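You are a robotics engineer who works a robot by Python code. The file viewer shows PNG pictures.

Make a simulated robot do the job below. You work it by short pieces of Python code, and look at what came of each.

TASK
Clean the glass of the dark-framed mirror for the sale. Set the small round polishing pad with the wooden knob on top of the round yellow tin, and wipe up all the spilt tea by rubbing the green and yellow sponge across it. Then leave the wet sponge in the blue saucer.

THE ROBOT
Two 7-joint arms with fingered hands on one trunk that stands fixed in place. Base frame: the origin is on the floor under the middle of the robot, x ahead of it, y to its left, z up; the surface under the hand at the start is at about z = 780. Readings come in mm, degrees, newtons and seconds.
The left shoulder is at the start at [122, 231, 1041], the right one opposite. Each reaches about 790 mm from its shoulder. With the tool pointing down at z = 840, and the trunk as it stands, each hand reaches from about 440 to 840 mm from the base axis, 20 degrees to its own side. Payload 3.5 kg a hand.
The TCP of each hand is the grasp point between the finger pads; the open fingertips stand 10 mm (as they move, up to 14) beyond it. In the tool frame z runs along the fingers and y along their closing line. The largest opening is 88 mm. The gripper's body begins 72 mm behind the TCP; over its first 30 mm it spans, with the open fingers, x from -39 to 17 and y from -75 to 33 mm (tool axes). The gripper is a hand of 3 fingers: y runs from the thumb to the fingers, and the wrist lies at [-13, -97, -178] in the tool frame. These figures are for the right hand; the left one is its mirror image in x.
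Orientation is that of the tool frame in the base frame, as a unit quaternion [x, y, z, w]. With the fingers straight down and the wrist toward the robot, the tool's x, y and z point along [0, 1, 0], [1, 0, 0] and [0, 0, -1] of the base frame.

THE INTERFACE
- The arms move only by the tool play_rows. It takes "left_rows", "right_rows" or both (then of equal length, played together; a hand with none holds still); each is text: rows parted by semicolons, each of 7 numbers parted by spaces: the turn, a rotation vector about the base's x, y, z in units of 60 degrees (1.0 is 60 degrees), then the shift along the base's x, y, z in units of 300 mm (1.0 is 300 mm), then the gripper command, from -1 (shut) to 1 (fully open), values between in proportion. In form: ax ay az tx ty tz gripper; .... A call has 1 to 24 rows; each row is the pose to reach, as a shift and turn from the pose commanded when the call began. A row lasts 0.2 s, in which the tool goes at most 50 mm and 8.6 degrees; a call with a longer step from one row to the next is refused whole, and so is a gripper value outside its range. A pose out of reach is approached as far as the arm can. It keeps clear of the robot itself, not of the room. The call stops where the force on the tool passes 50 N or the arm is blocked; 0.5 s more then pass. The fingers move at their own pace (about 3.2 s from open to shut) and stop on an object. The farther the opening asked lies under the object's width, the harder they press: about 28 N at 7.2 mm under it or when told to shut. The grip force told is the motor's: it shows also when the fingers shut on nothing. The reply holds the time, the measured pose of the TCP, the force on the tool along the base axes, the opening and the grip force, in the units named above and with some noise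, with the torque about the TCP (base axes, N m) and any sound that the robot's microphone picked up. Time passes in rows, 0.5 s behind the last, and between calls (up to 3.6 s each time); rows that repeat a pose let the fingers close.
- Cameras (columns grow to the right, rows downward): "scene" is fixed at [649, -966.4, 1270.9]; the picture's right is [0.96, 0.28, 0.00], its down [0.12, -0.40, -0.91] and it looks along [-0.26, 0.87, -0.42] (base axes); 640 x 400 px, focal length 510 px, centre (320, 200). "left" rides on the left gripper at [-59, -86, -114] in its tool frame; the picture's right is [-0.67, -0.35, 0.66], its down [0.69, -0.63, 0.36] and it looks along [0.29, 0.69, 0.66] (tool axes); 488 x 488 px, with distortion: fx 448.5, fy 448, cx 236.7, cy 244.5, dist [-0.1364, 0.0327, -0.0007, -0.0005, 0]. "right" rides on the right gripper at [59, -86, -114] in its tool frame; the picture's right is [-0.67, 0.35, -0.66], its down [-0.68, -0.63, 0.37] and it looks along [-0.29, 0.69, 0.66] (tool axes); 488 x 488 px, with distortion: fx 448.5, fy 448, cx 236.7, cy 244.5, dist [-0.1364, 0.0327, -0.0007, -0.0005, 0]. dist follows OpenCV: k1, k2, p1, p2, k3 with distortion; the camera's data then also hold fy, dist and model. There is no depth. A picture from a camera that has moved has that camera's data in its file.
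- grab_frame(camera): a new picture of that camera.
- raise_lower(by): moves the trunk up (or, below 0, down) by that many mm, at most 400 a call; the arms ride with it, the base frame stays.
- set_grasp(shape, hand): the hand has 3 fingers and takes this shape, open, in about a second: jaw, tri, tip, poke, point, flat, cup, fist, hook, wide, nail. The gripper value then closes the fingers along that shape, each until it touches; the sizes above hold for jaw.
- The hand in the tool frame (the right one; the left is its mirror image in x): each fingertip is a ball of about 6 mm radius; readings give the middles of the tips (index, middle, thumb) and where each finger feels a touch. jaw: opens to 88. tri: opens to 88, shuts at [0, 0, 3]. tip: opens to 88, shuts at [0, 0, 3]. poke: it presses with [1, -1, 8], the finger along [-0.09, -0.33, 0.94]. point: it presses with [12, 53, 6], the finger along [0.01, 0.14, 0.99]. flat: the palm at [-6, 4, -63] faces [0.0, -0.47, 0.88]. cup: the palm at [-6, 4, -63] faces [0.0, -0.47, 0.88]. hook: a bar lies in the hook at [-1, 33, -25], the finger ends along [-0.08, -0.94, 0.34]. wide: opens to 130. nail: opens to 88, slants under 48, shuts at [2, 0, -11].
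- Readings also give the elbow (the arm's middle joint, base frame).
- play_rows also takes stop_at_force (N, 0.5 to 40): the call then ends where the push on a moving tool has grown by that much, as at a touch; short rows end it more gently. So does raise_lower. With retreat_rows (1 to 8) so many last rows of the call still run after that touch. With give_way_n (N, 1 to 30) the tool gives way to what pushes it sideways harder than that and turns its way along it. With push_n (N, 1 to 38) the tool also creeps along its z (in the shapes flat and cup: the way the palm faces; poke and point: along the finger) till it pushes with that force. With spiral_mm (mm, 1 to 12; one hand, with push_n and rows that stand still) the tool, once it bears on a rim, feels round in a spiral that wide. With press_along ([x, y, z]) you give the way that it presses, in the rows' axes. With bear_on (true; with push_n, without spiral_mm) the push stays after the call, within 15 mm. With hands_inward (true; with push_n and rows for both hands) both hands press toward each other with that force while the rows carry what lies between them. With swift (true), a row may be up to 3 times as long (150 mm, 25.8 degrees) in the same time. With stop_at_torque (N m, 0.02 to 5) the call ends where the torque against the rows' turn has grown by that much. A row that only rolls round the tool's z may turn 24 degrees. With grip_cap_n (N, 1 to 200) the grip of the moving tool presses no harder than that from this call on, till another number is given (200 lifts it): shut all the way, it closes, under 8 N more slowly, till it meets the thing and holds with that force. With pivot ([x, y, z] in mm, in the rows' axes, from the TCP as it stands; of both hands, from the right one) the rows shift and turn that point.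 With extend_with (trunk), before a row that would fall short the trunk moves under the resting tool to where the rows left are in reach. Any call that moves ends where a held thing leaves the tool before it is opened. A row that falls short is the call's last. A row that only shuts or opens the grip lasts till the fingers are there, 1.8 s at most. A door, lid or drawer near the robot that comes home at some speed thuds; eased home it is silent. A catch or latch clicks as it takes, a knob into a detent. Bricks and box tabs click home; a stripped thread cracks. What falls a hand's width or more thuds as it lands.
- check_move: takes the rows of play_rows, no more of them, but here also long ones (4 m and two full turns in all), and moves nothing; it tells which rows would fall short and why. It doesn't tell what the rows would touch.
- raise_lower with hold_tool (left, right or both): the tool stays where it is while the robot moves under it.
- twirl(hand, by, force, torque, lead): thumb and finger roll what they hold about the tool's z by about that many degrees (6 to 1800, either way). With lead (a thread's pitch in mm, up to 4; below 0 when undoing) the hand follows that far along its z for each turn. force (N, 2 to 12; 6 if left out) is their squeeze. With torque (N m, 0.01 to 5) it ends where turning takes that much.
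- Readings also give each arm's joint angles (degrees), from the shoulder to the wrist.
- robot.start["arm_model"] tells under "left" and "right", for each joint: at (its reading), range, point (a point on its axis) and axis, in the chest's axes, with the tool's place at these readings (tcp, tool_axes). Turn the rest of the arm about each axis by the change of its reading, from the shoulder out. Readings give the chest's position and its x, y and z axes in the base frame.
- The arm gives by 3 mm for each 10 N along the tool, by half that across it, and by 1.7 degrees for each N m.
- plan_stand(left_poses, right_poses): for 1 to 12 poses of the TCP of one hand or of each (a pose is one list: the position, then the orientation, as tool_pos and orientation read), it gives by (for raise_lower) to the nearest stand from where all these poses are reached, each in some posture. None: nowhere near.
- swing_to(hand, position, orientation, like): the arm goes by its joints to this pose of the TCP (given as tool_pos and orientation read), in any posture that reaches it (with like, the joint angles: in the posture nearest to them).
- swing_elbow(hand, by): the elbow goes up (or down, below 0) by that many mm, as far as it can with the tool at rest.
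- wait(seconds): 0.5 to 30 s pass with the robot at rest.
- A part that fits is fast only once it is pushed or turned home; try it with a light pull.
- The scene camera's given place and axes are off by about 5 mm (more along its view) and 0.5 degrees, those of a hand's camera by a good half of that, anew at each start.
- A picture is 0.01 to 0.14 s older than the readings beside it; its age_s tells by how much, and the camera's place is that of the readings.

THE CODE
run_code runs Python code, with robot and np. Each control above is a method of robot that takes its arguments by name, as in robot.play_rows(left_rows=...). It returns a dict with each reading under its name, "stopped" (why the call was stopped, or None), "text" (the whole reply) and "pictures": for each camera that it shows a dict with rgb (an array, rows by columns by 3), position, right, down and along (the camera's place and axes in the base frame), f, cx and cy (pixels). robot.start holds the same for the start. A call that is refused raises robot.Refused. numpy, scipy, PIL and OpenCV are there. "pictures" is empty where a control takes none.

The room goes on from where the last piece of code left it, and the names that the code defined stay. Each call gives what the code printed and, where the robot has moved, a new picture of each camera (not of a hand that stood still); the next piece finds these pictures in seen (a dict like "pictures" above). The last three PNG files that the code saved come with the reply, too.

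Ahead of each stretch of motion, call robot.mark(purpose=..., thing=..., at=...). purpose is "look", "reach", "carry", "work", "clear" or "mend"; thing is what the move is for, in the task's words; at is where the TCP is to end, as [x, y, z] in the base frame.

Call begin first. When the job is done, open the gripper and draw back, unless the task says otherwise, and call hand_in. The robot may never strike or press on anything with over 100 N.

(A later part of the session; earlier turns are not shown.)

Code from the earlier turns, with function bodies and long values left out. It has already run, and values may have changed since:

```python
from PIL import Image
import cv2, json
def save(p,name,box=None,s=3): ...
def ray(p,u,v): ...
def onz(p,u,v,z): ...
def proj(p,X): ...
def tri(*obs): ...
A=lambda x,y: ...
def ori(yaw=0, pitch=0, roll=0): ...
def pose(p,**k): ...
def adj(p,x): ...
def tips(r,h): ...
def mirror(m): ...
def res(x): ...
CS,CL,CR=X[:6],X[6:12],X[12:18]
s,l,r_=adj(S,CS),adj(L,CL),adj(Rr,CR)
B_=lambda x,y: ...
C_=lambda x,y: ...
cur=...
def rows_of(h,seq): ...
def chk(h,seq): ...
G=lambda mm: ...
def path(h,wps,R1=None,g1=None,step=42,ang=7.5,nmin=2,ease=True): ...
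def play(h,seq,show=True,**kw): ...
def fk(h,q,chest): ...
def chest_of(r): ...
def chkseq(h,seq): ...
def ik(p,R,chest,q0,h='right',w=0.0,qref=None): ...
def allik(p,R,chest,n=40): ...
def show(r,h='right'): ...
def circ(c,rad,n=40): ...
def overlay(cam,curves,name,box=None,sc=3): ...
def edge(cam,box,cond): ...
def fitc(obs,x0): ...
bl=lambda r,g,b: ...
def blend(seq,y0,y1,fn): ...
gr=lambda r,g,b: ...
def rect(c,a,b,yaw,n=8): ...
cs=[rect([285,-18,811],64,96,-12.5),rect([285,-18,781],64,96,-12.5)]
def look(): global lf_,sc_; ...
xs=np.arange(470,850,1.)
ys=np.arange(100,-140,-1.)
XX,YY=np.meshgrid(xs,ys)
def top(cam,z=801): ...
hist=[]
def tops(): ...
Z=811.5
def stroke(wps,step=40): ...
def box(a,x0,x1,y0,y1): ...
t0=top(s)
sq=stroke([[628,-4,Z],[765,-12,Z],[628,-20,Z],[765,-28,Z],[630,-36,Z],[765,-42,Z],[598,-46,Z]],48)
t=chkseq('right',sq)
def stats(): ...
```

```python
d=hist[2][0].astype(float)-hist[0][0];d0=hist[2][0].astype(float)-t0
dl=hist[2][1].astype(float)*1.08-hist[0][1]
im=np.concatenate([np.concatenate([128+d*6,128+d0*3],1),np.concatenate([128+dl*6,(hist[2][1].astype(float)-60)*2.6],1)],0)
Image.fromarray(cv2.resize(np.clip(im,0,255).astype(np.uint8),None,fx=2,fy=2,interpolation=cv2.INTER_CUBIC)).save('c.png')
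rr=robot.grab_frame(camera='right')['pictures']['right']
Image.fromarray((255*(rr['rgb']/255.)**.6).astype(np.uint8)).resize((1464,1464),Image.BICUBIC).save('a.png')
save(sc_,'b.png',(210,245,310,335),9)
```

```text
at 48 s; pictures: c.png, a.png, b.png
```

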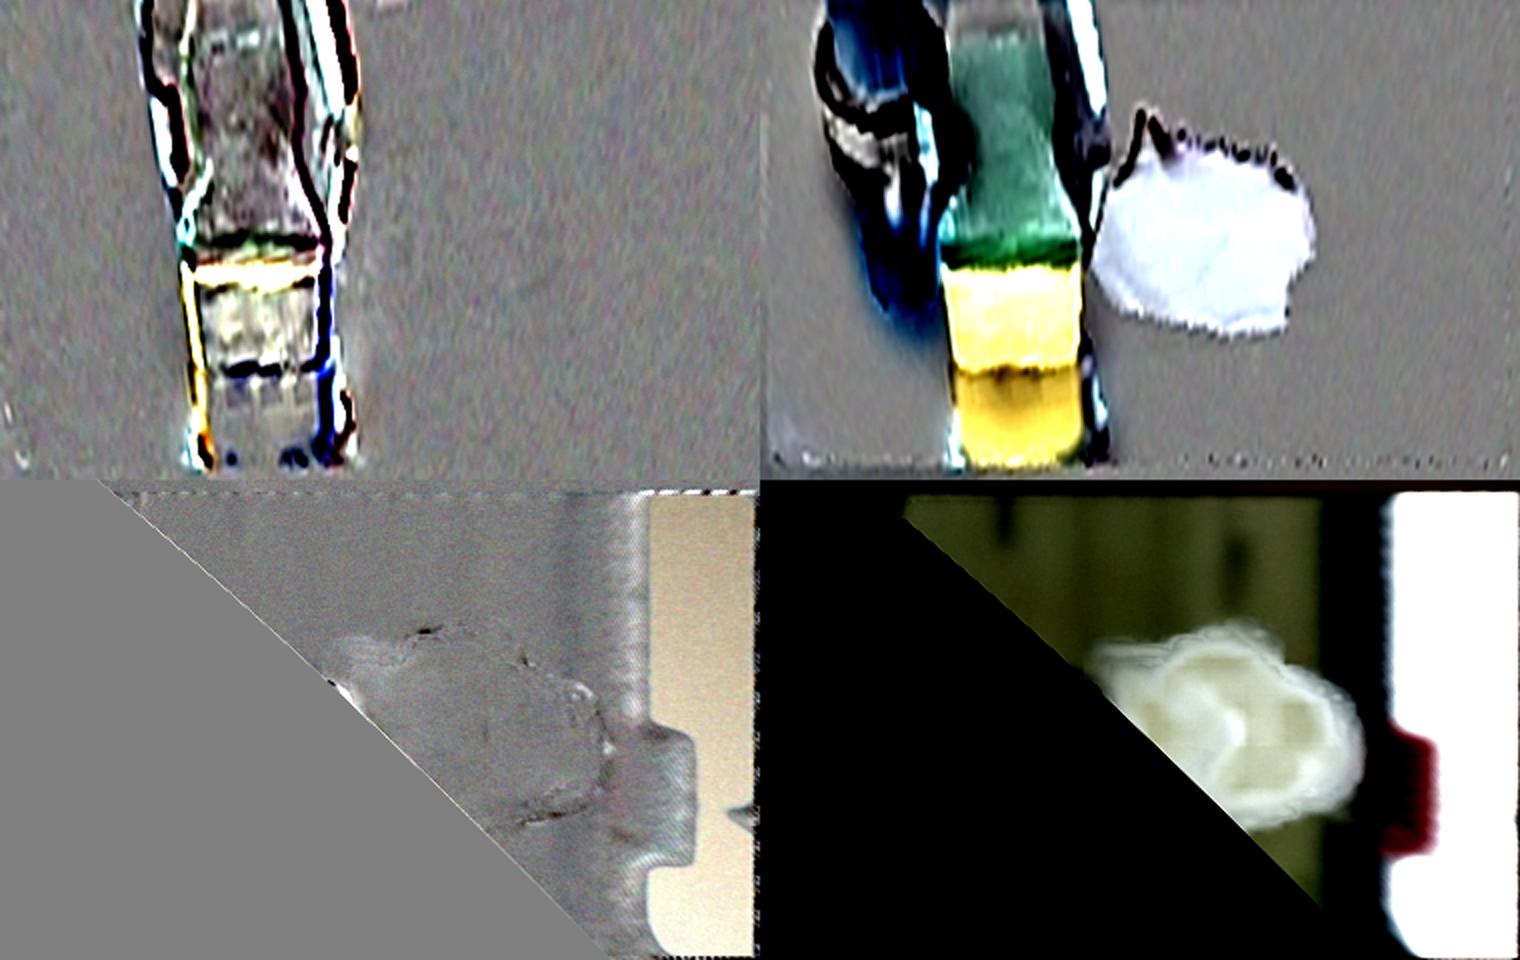

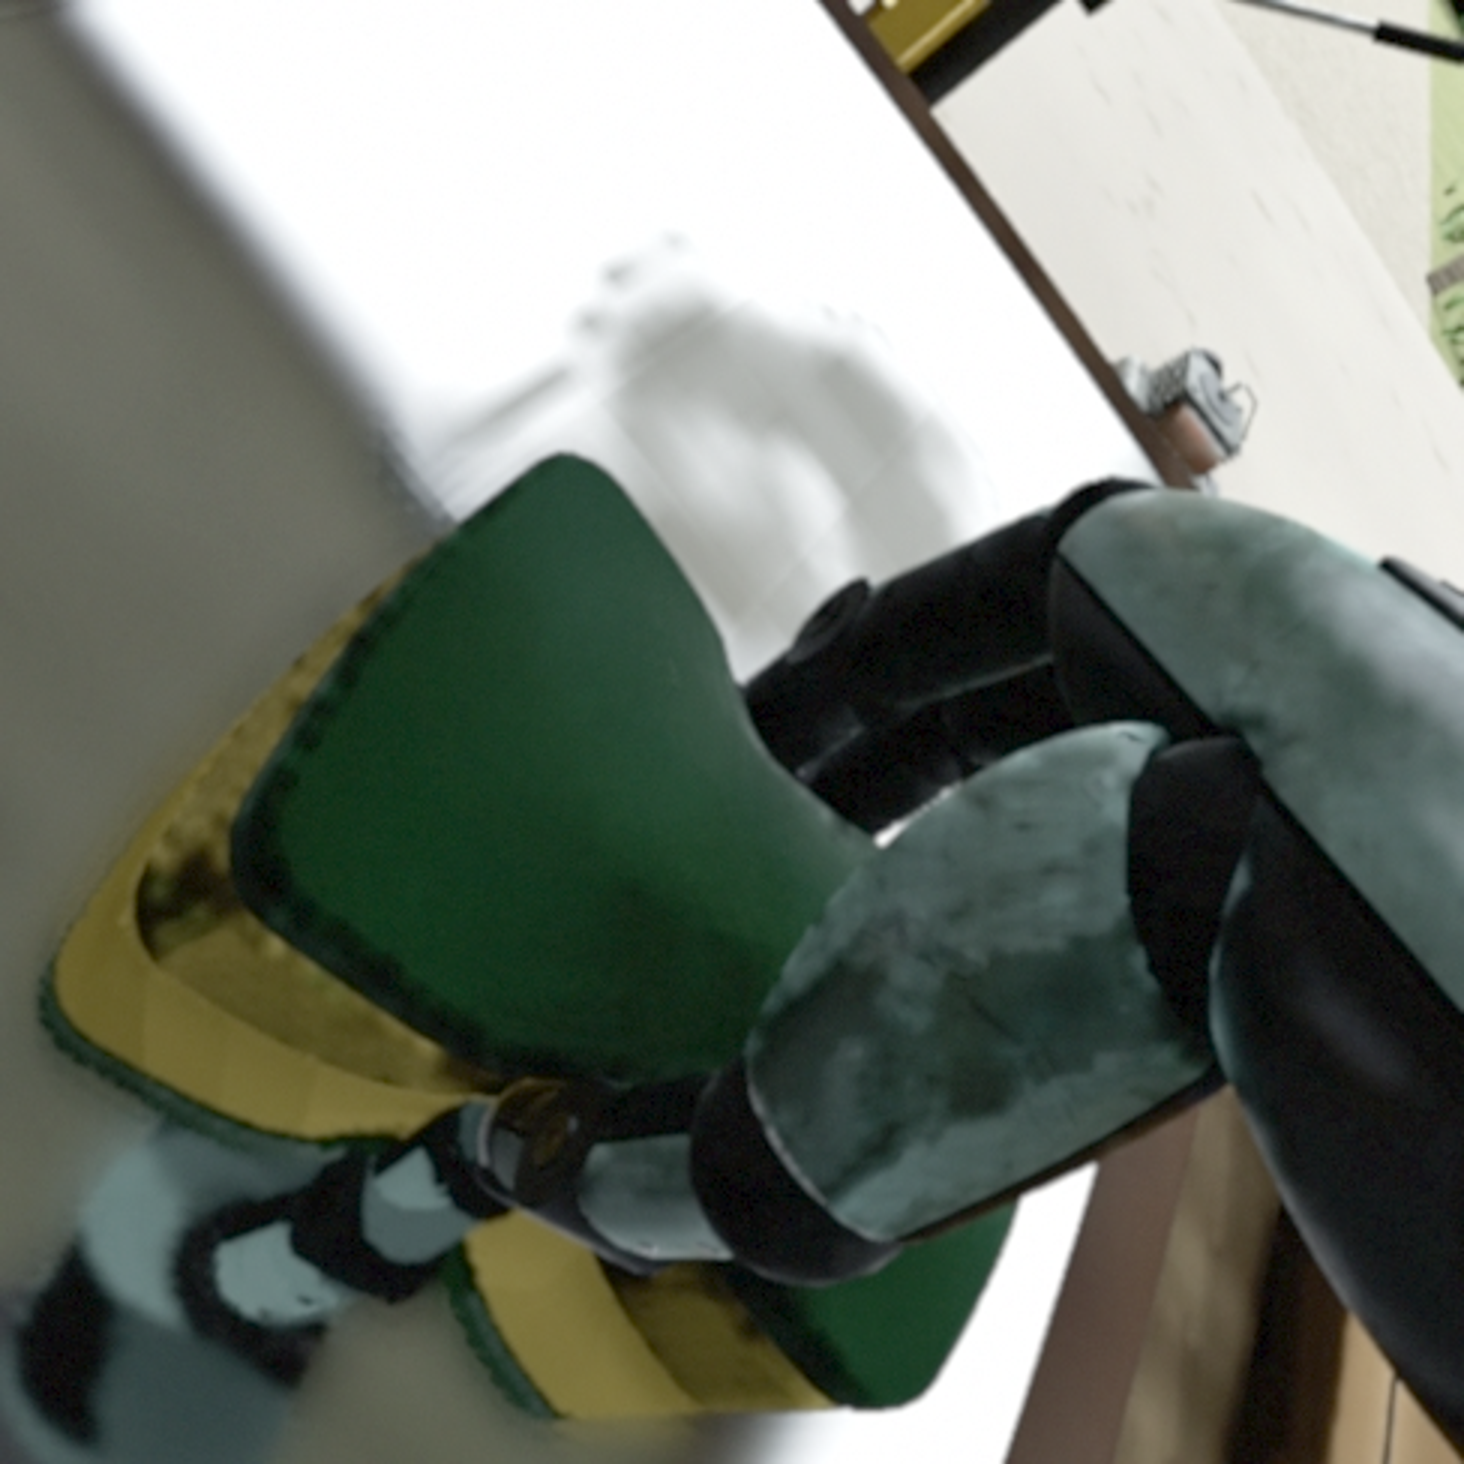

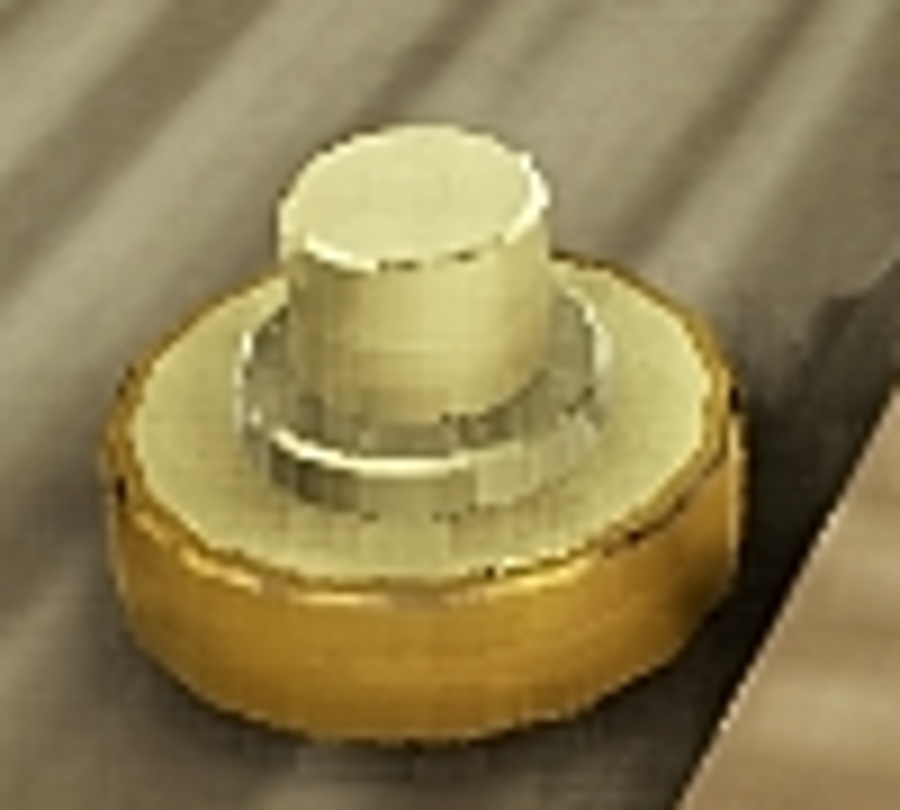

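```python
robot.mark(purpose='work',thing='grip the sponge higher to rub harder on the pale patch',at=[596,-46,815])
Rw=ori(8);P_=lambda z:np.array([596,-46,z],float)
sq=[(P_(819),Rw,G(50)),(P_(819),Rw,G(68)),(P_(827),Rw,G(68)),(P_(827),Rw,G(28)),(P_(827),Rw,G(28))]
r=play('right',sq,show=False);print(r['right_tool_pos'],r['right_finger_gap'],r['right_contact_force'])
r=play('right',[(P_(z),Rw,G(28)) for z in(824,821,818,816,814,813)],stop_at_force=13)
look()
```

```text
[594.9, -43.3, 828.5] 22.6 [2.0, -0.6, 2.2]
clock: 52.5
right_tool_pos: [597.4, -45.6, 817.4]
right_orientation: [0.657, 0.754, -0.001, 0.002]
right_contact_force: [-0.3, 0.6, 11.6]
right_torque: [-0.01, 0.05, -0.02]
right_finger_gap: 27.2
right_gripper_force: 6.8
right_shape: jaw
right_fingertips: [[5.3, 17.1, 4.1], [-9.8, 17.9, 3.0], [-0.2, -24.2, 3.2]]
right_joint angles: [123.2, 55.9, -83.7, 111.7, 92.7, -88.9, 107.2]
right_elbow: [427.2, -349.1, 1028.7]
right joints allow a turn about the tool's z of: [90.0, -130.0]
trunk travel left (down, up): [-47.0, 408.0]
chest position: [100.6, 0.0, 943.4]
chest axes: [[0.9059, -0.0002, -0.4234], [0.0, 1.0, -0.0005], [0.4234, 0.0005, 0.9059]]
at 53 s; pictures: scene, right, a.png, b.png
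```

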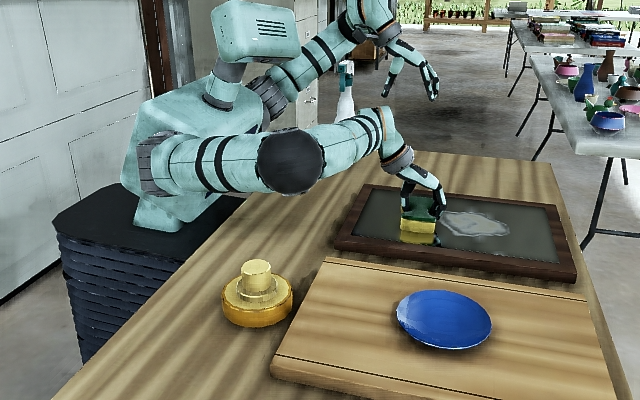

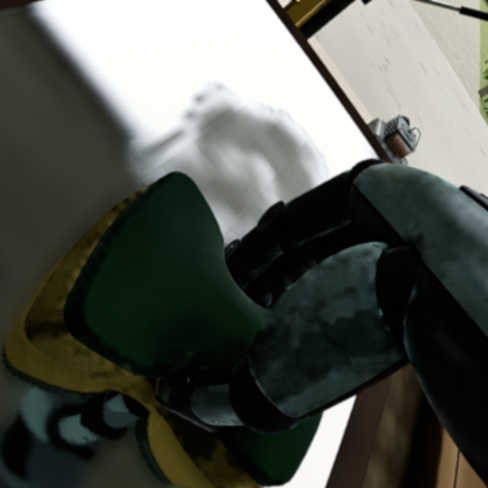

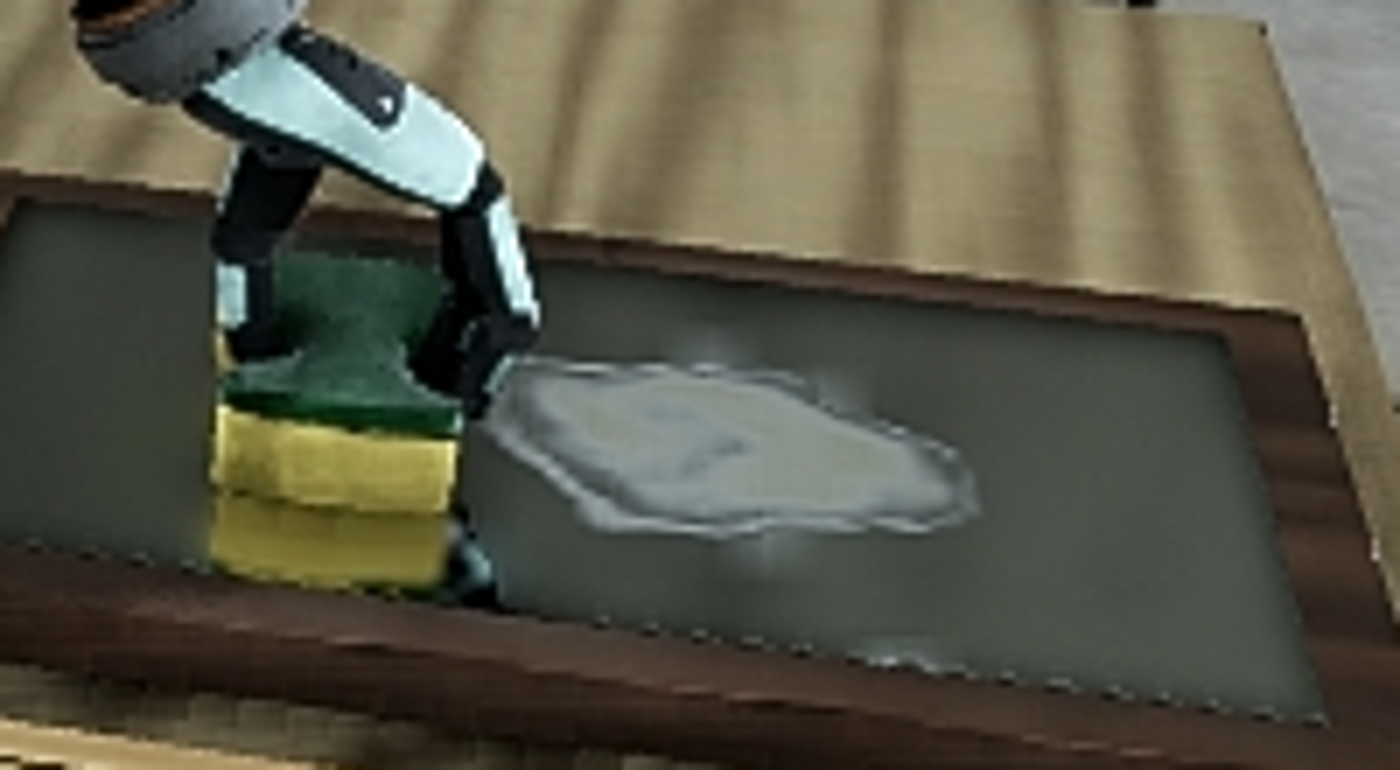

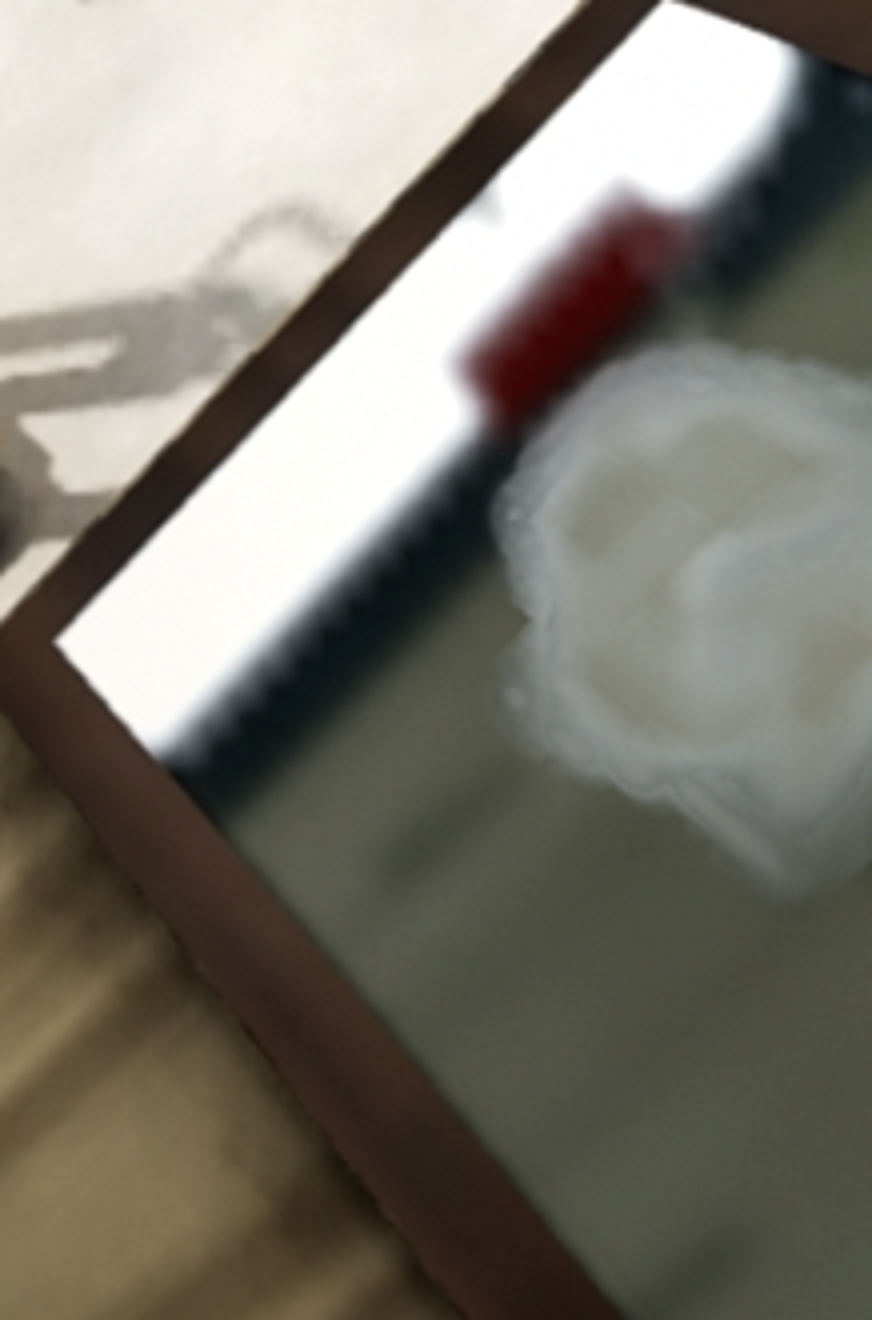

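```python
robot.mark(purpose='work',thing='rub the sponge across the spilt tea mark',at=[596,-46,815])
Z=811
sq=stroke([[760,-32,Z],[630,-12,Z],[760,-14,Z],[596,-46,Z]],27)
t=chkseq('right',sq);print(len(sq),t)
if t.startswith('every'): r=play('right',sq)
look();tops();stats()
```

```text
24 every row is in reach
right fingertips at the last pose, as now bent (base frame): [[611.0, -38.0, 808.0], [616.0, -53.0, 808.0], [573.0, -49.0, 808.0]]
** base pose reset to measured
clock: 57.8
right_tool_pos: [598.9, -45.7, 816.3]
right_orientation: [0.658, 0.753, 0.003, 0.005]
right_contact_force: [3.4, 1.4, 11.4]
right_torque: [-0.01, -0.06, -0.01]
right_finger_gap: 27.2
right_gripper_force: 1.6
right_shape: jaw
right_fingertips: [[5.1, 18.6, 4.4], [-8.8, 19.7, 3.0], [0.3, -22.3, 2.7]]
right_joint angles: [123.2, 55.9, -83.9, 112.0, 91.8, -88.8, 107.7]
right_elbow: [427.6, -348.7, 1025.7]
right joints allow a turn about the tool's z of: [90.0, -130.0]
trunk travel left (down, up): [-47.0, 408.0]
chest position: [101.9, 0.4, 942.5]
chest axes: [[0.9046, -0.0001, -0.4264], [0.0, 1.0, -0.0004], [0.4264, 0.0004, 0.9046]]
scene 139 140 136 141 137 138 127 bg 63  left 141 139 154 142 80
scene 129 129 126 129 130 82 90 bg 63  left 124 102 116 59 77
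scene 139 140 136 141 138 138 127 bg 63  left 133 129 143 131 73
scene 139 140 136 142 138 138 127 bg 63  left 146 141 156 144 81
at 58 s; pictures: scene, right, a.png, b.png, c.png
```

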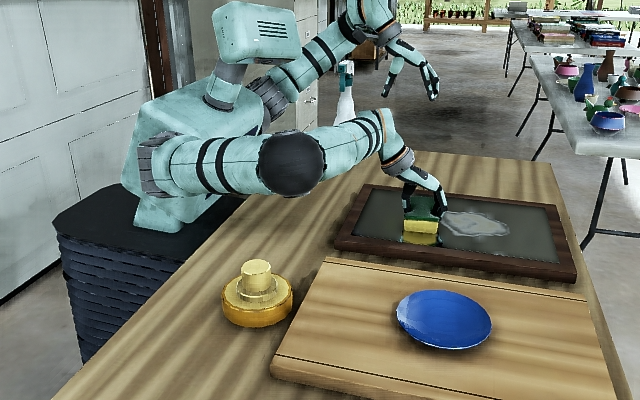

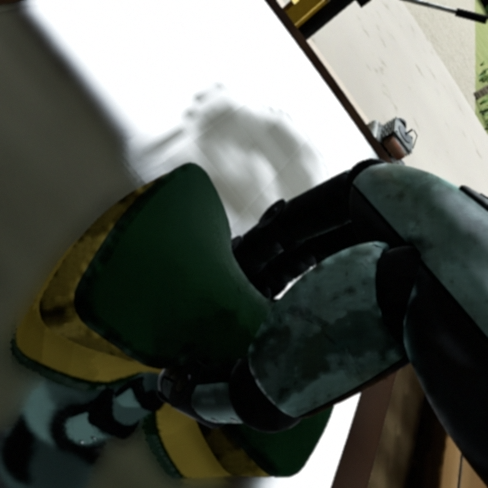

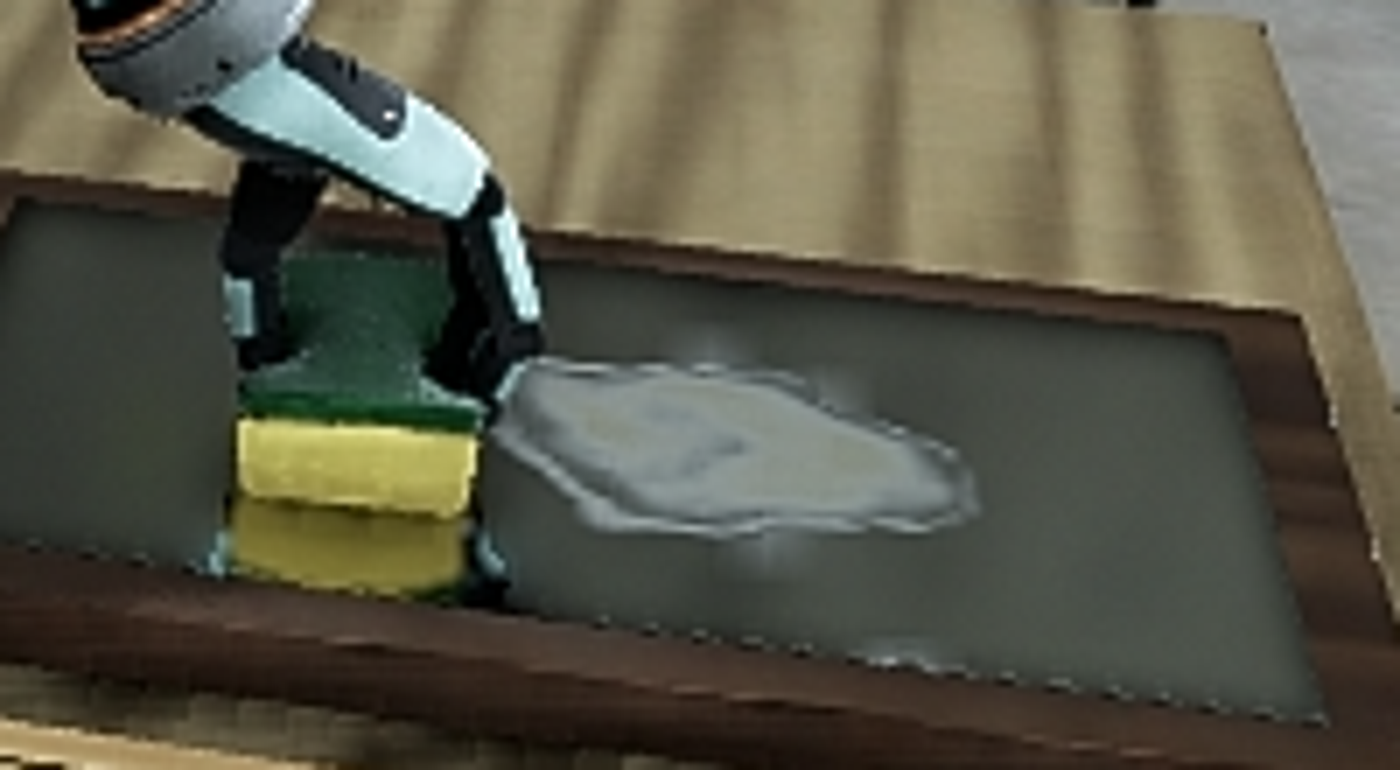

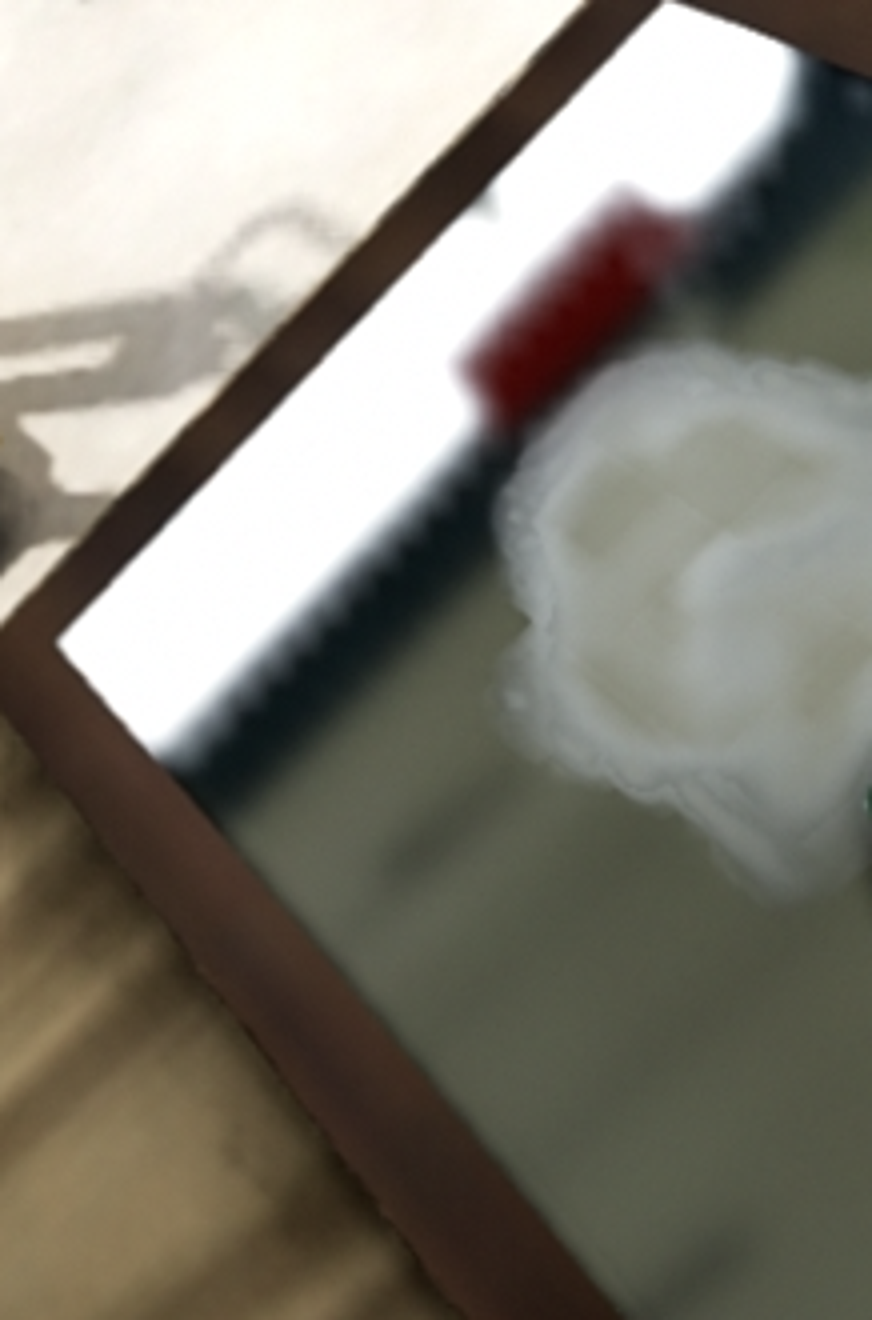

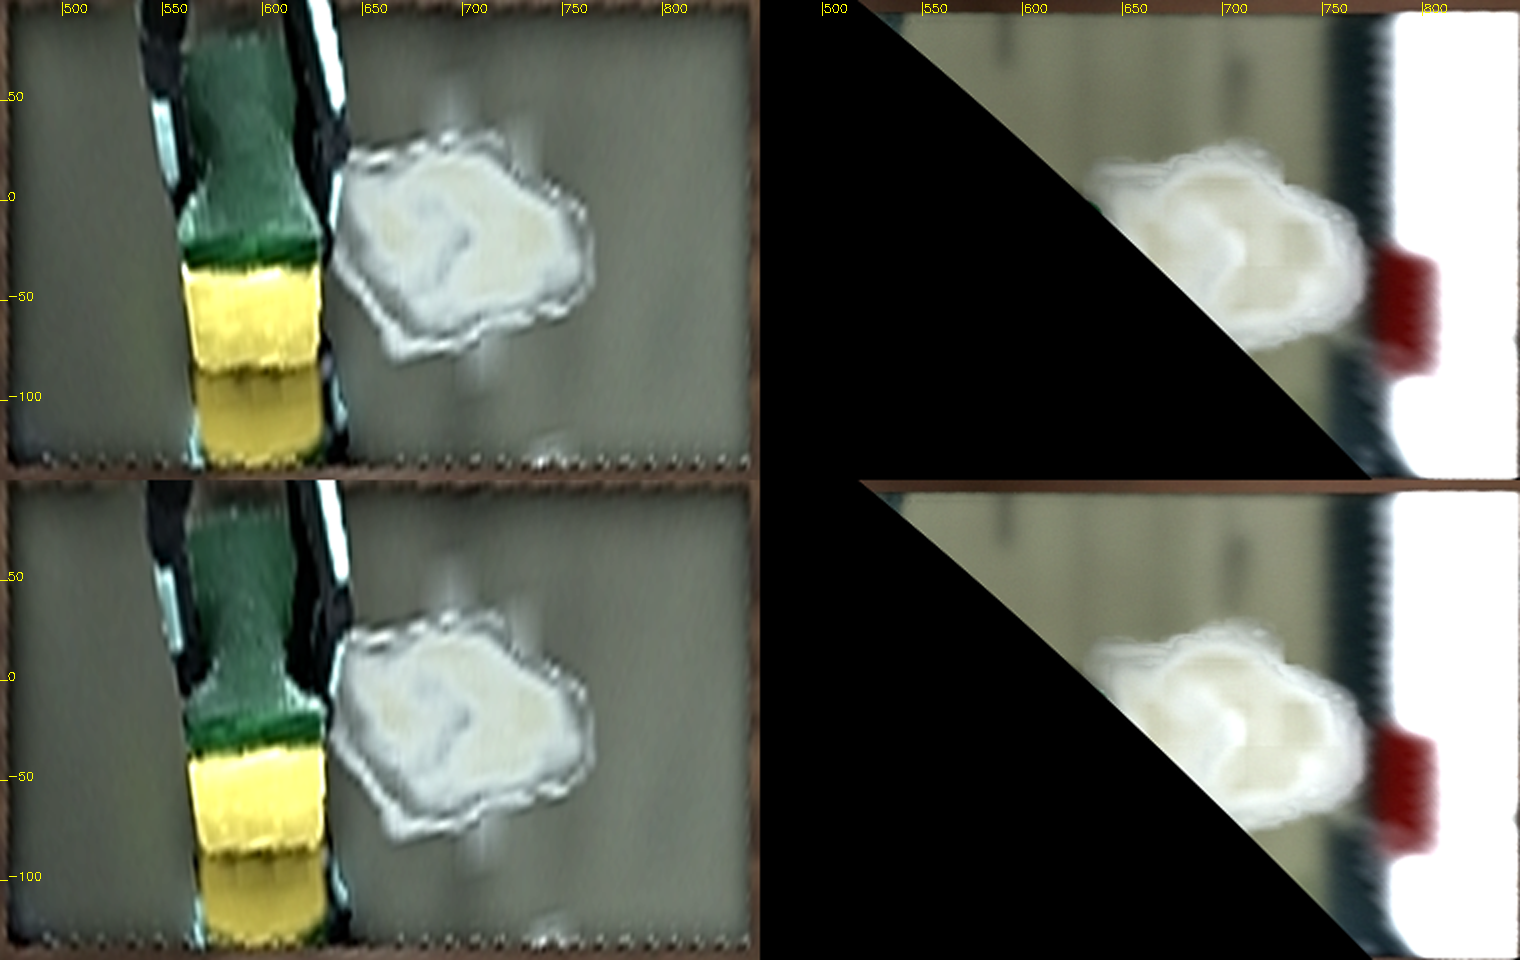

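```python
cur['right']['p']=np.array([596,-46,811.])
robot.mark(purpose='carry',thing='wet sponge to the blue saucer',at=[660,-359,832])
sq=[(np.array(p,float),Rw,G(28)) for p in([596,-46,819],[596,-46,829],[597,-49,841],[599,-56,852])]
r=play('right',sq);look()
```

```text
clock: 59.1
right_tool_pos: [598.1, -55.8, 851.2]
right_orientation: [0.657, 0.754, -0.001, 0.001]
right_contact_force: [-0.5, 0.1, -1.0]
right_torque: [-0.04, -0.02, 0.01]
right_finger_gap: 27.5
right_gripper_force: 0.1
right_shape: jaw
right_fingertips: [[5.1, 18.6, 4.4], [-9.7, 20.1, 5.0], [-0.2, -26.6, 2.3]]
right_joint angles: [126.8, 58.7, -82.0, 111.2, 98.6, -90.7, 104.1]
right_elbow: [417.1, -357.8, 1044.4]
right joints allow a turn about the tool's z of: [90.0, -120.0]
trunk travel left (down, up): [-47.0, 408.0]
chest position: [103.3, 0.5, 940.9]
chest axes: [[0.9041, 0.0, -0.4274], [0.0, 1.0, 0.0], [0.4274, 0.0, 0.9041]]
at 59 s; pictures: scene, right, a.png, b.png
```

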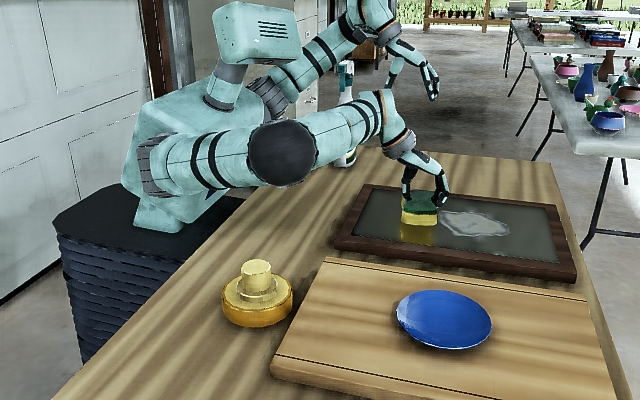

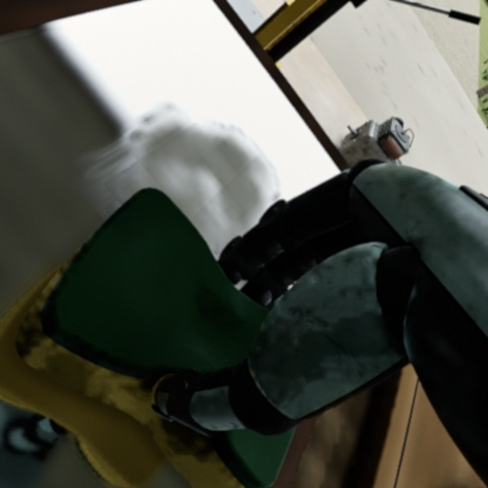

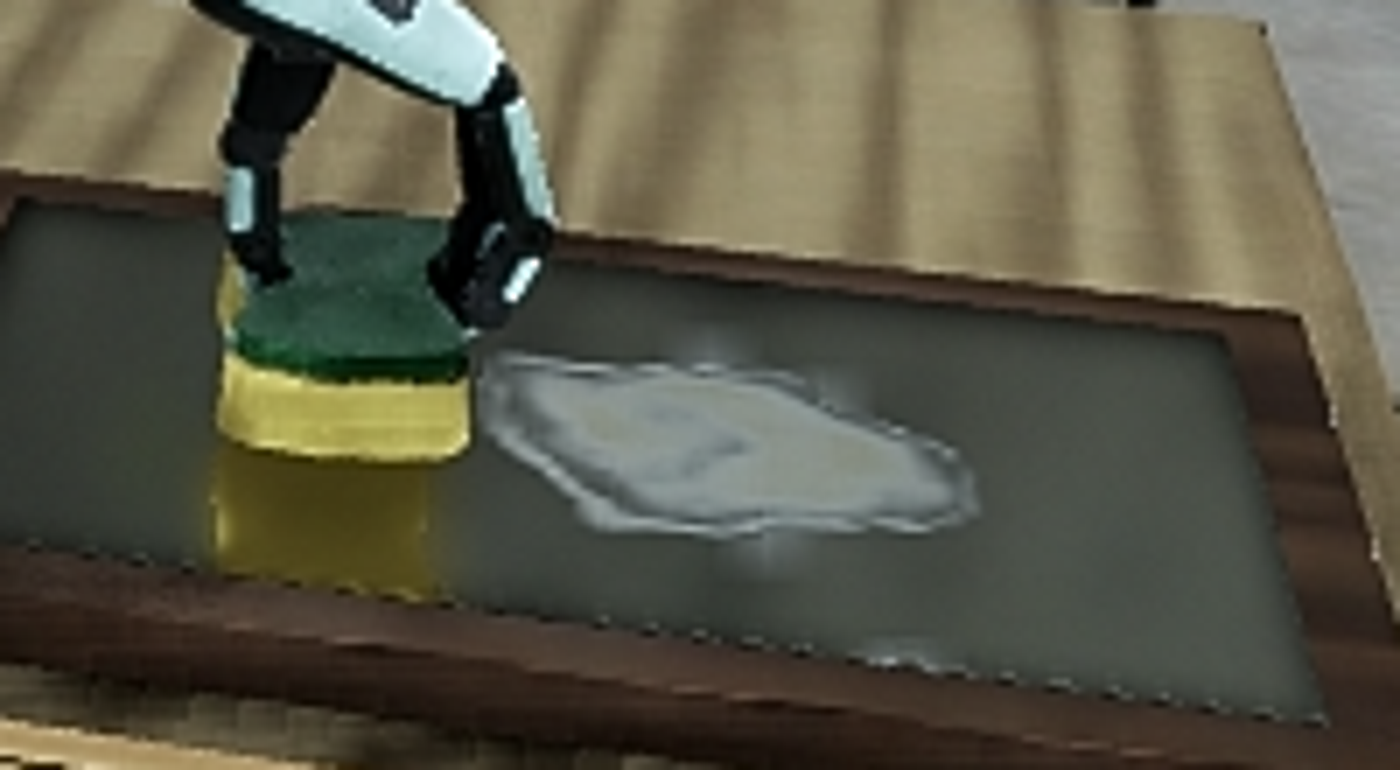

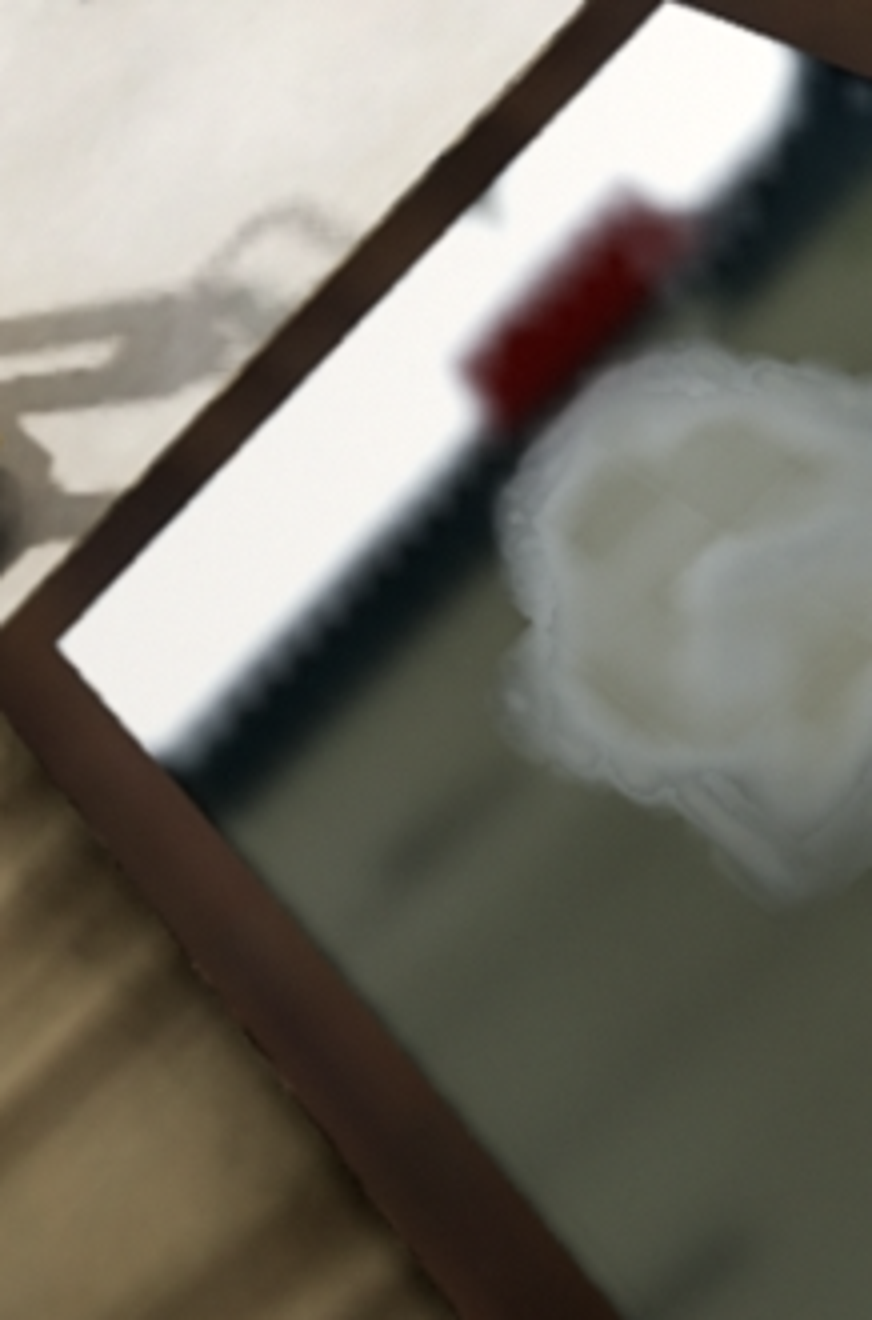

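```python
rr=robot.grab_frame(camera='right');print(rr['clock'],rr['right_fingertips'],rr['right_gripper_force']);rr=rr['pictures']['right']
ra=adj(rr,CR);sa=adj(sc_,CS)
ra['rgb']=(255*(rr['rgb']/255.)**.55).astype(np.uint8)
cs=[rect([596,-56,853],60,92,8),rect([596,-56,823],60,92,8)]+[circ(t,6) for t in tips(r,'right')]
overlay(ra,cs,'a.png',(0,150,340,488),4);overlay(sa,cs,'b.png',(385,165,465,250),12)
print(np.abs(rr['rgb'].astype(int)-seen['right']['rgb']).mean())
```

```text
Traceback (most recent call last):
  File "code34", line 2, in <module>
    rr=robot.grab_frame(camera='right');print(rr['clock'],rr['right_fingertips'],rr['right_gripper_force']);rr=rr['pictures']['right']
                                              ~~^^^^^^^^^
KeyError: 'clock'
at 59 s; pictures: none, as the robot has not moved
```

```python
rr=robot.grab_frame(camera='right')['pictures']['right']
ra=adj(rr,CR);sa=adj(sc_,CS)
ra['rgb']=(255*(rr['rgb']/255.)**.55).astype(np.uint8)
cs=[rect([596,-56,853],60,92,8),rect([596,-56,823],60,92,8)]+[circ(t,6) for t in tips(r,'right')]
overlay(ra,cs,'a.png',(0,150,340,488),4);overlay(sa,cs,'b.png',(385,165,465,250),12)
print(np.abs(rr['rgb'].astype(int)-seen['right']['rgb']).mean())
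```

```text
3.727495408940249
at 59 s; pictures: a.png, b.png
```

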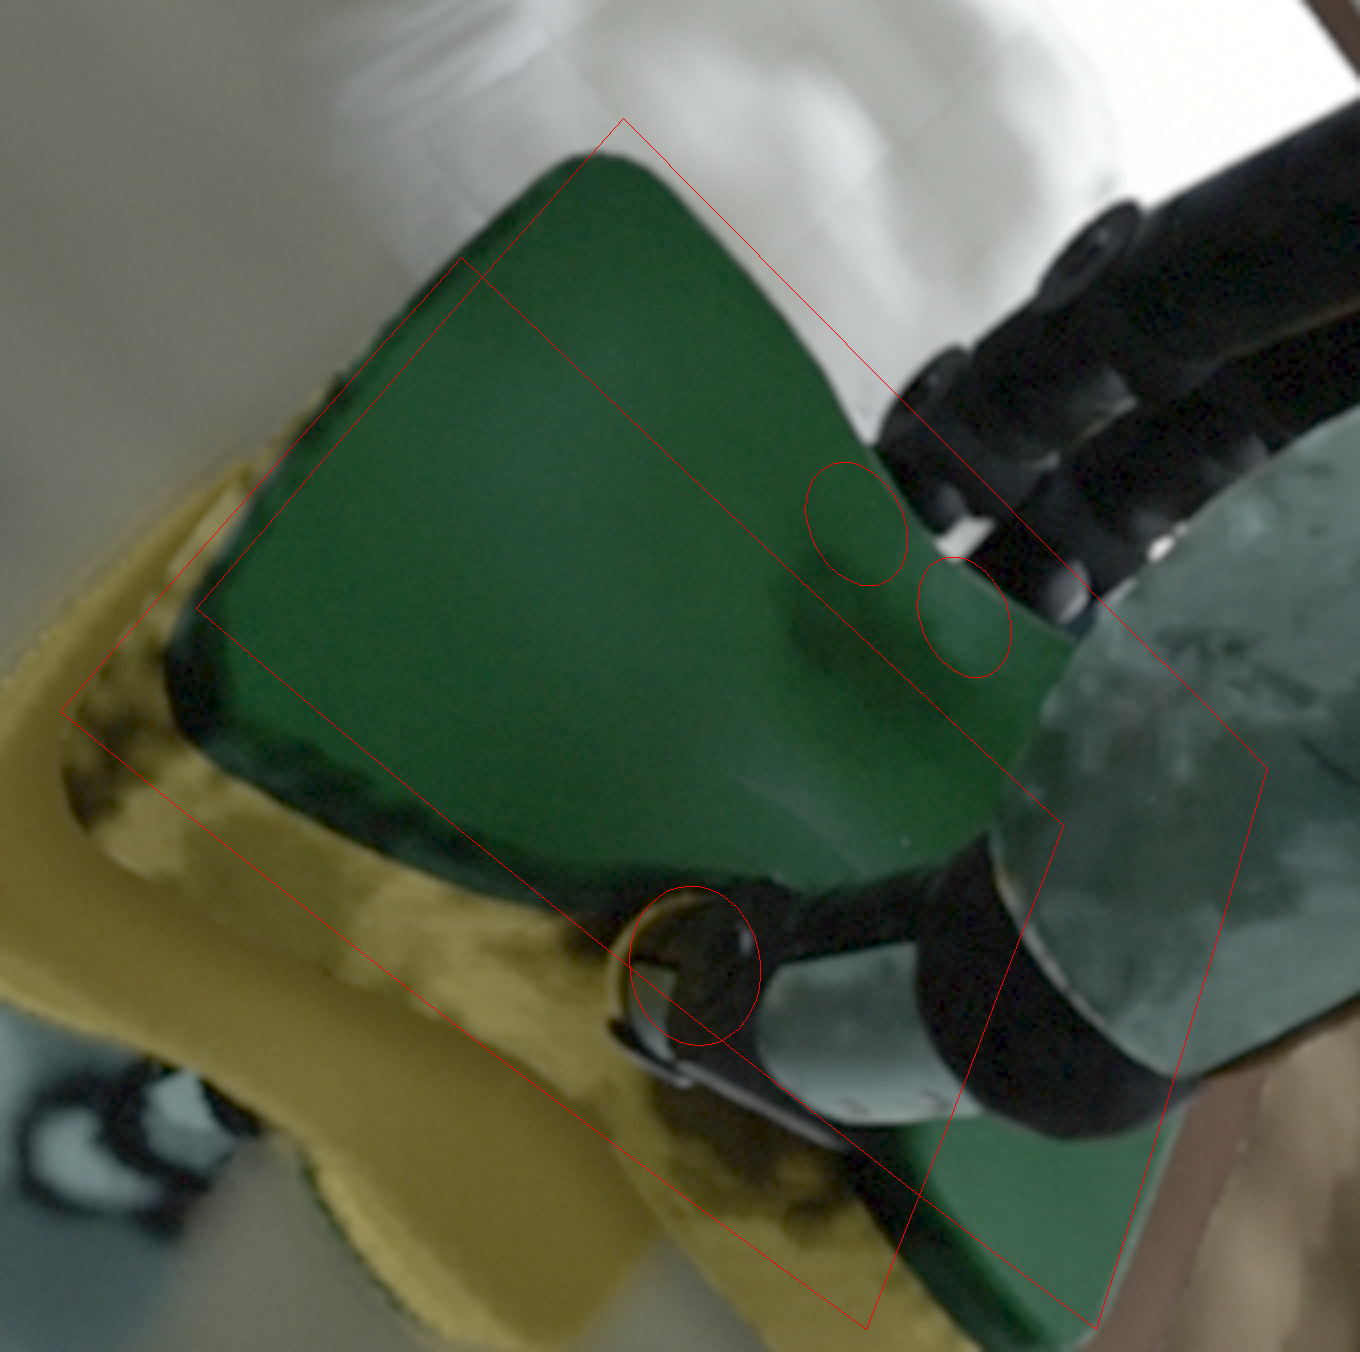

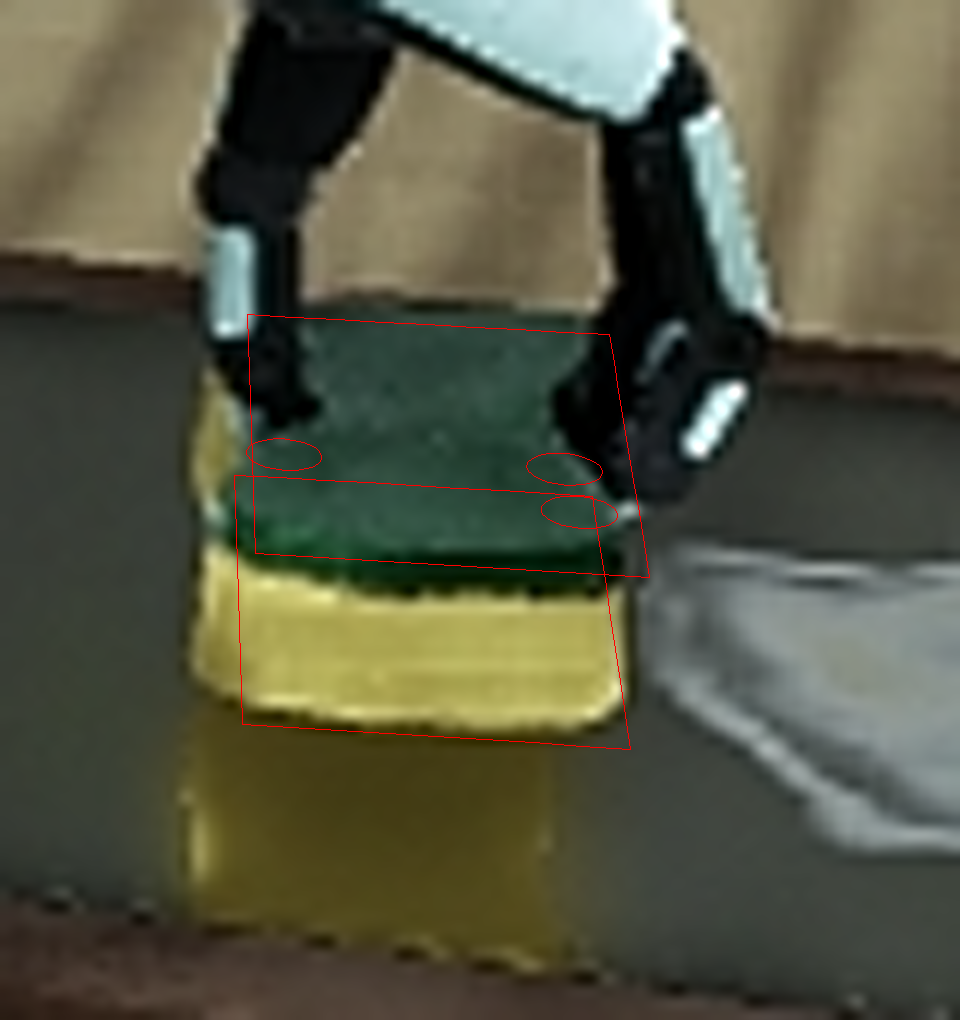

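```python
sq=path('right',[[615,-130,862],[650,-290,862],[664,-359,850]],ori(8),step=34)
t=chkseq('right',sq);print(len(sq),t)
if t.startswith('every'): r=play('right',sq)
look();tops()
Image.fromarray(cv2.resize(np.clip(np.concatenate([(hist[-1][0].astype(float)-30)*2.5,128+(hist[-1][0].astype(float)-t0)*4],0),0,255).astype(np.uint8),None,fx=3,fy=3,interpolation=cv2.INTER_CUBIC)).save('c.png')
save(sc_,'b.png',(320,160,600,380),5)
```

```text
11 every row is in reach
right fingertips at the last pose, as now bent (base frame): [[682.0, -351.0, 846.0], [685.0, -366.0, 845.0], [638.0, -362.0, 847.0]]
clock: 62.3
right_tool_pos: [666.1, -358.0, 849.1]
right_orientation: [0.657, 0.754, -0.002, 0.0]
right_contact_force: [0.4, 0.3, 0.1]
right_torque: [-0.02, 0.01, 0.01]
right_finger_gap: 27.5
right_gripper_force: 0.6
right_shape: jaw
right_fingertips: [[5.1, 18.6, 4.4], [-9.7, 20.1, 5.0], [-0.2, -26.6, 2.3]]
right_joint angles: [107.3, 92.2, -73.9, 94.9, 107.2, -68.1, 42.9]
right_elbow: [296.1, -491.1, 1008.8]
right joints allow a turn about the tool's z of: [120.0, -90.0]
trunk travel left (down, up): [-47.0, 408.0]
chest position: [102.5, -1.6, 943.4]
chest axes: [[0.9051, 0.0003, -0.4251], [0.0, 1.0, 0.0008], [0.4251, -0.0007, 0.9051]]
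at 62 s; pictures: scene, right, a.png, c.png, b.png
```

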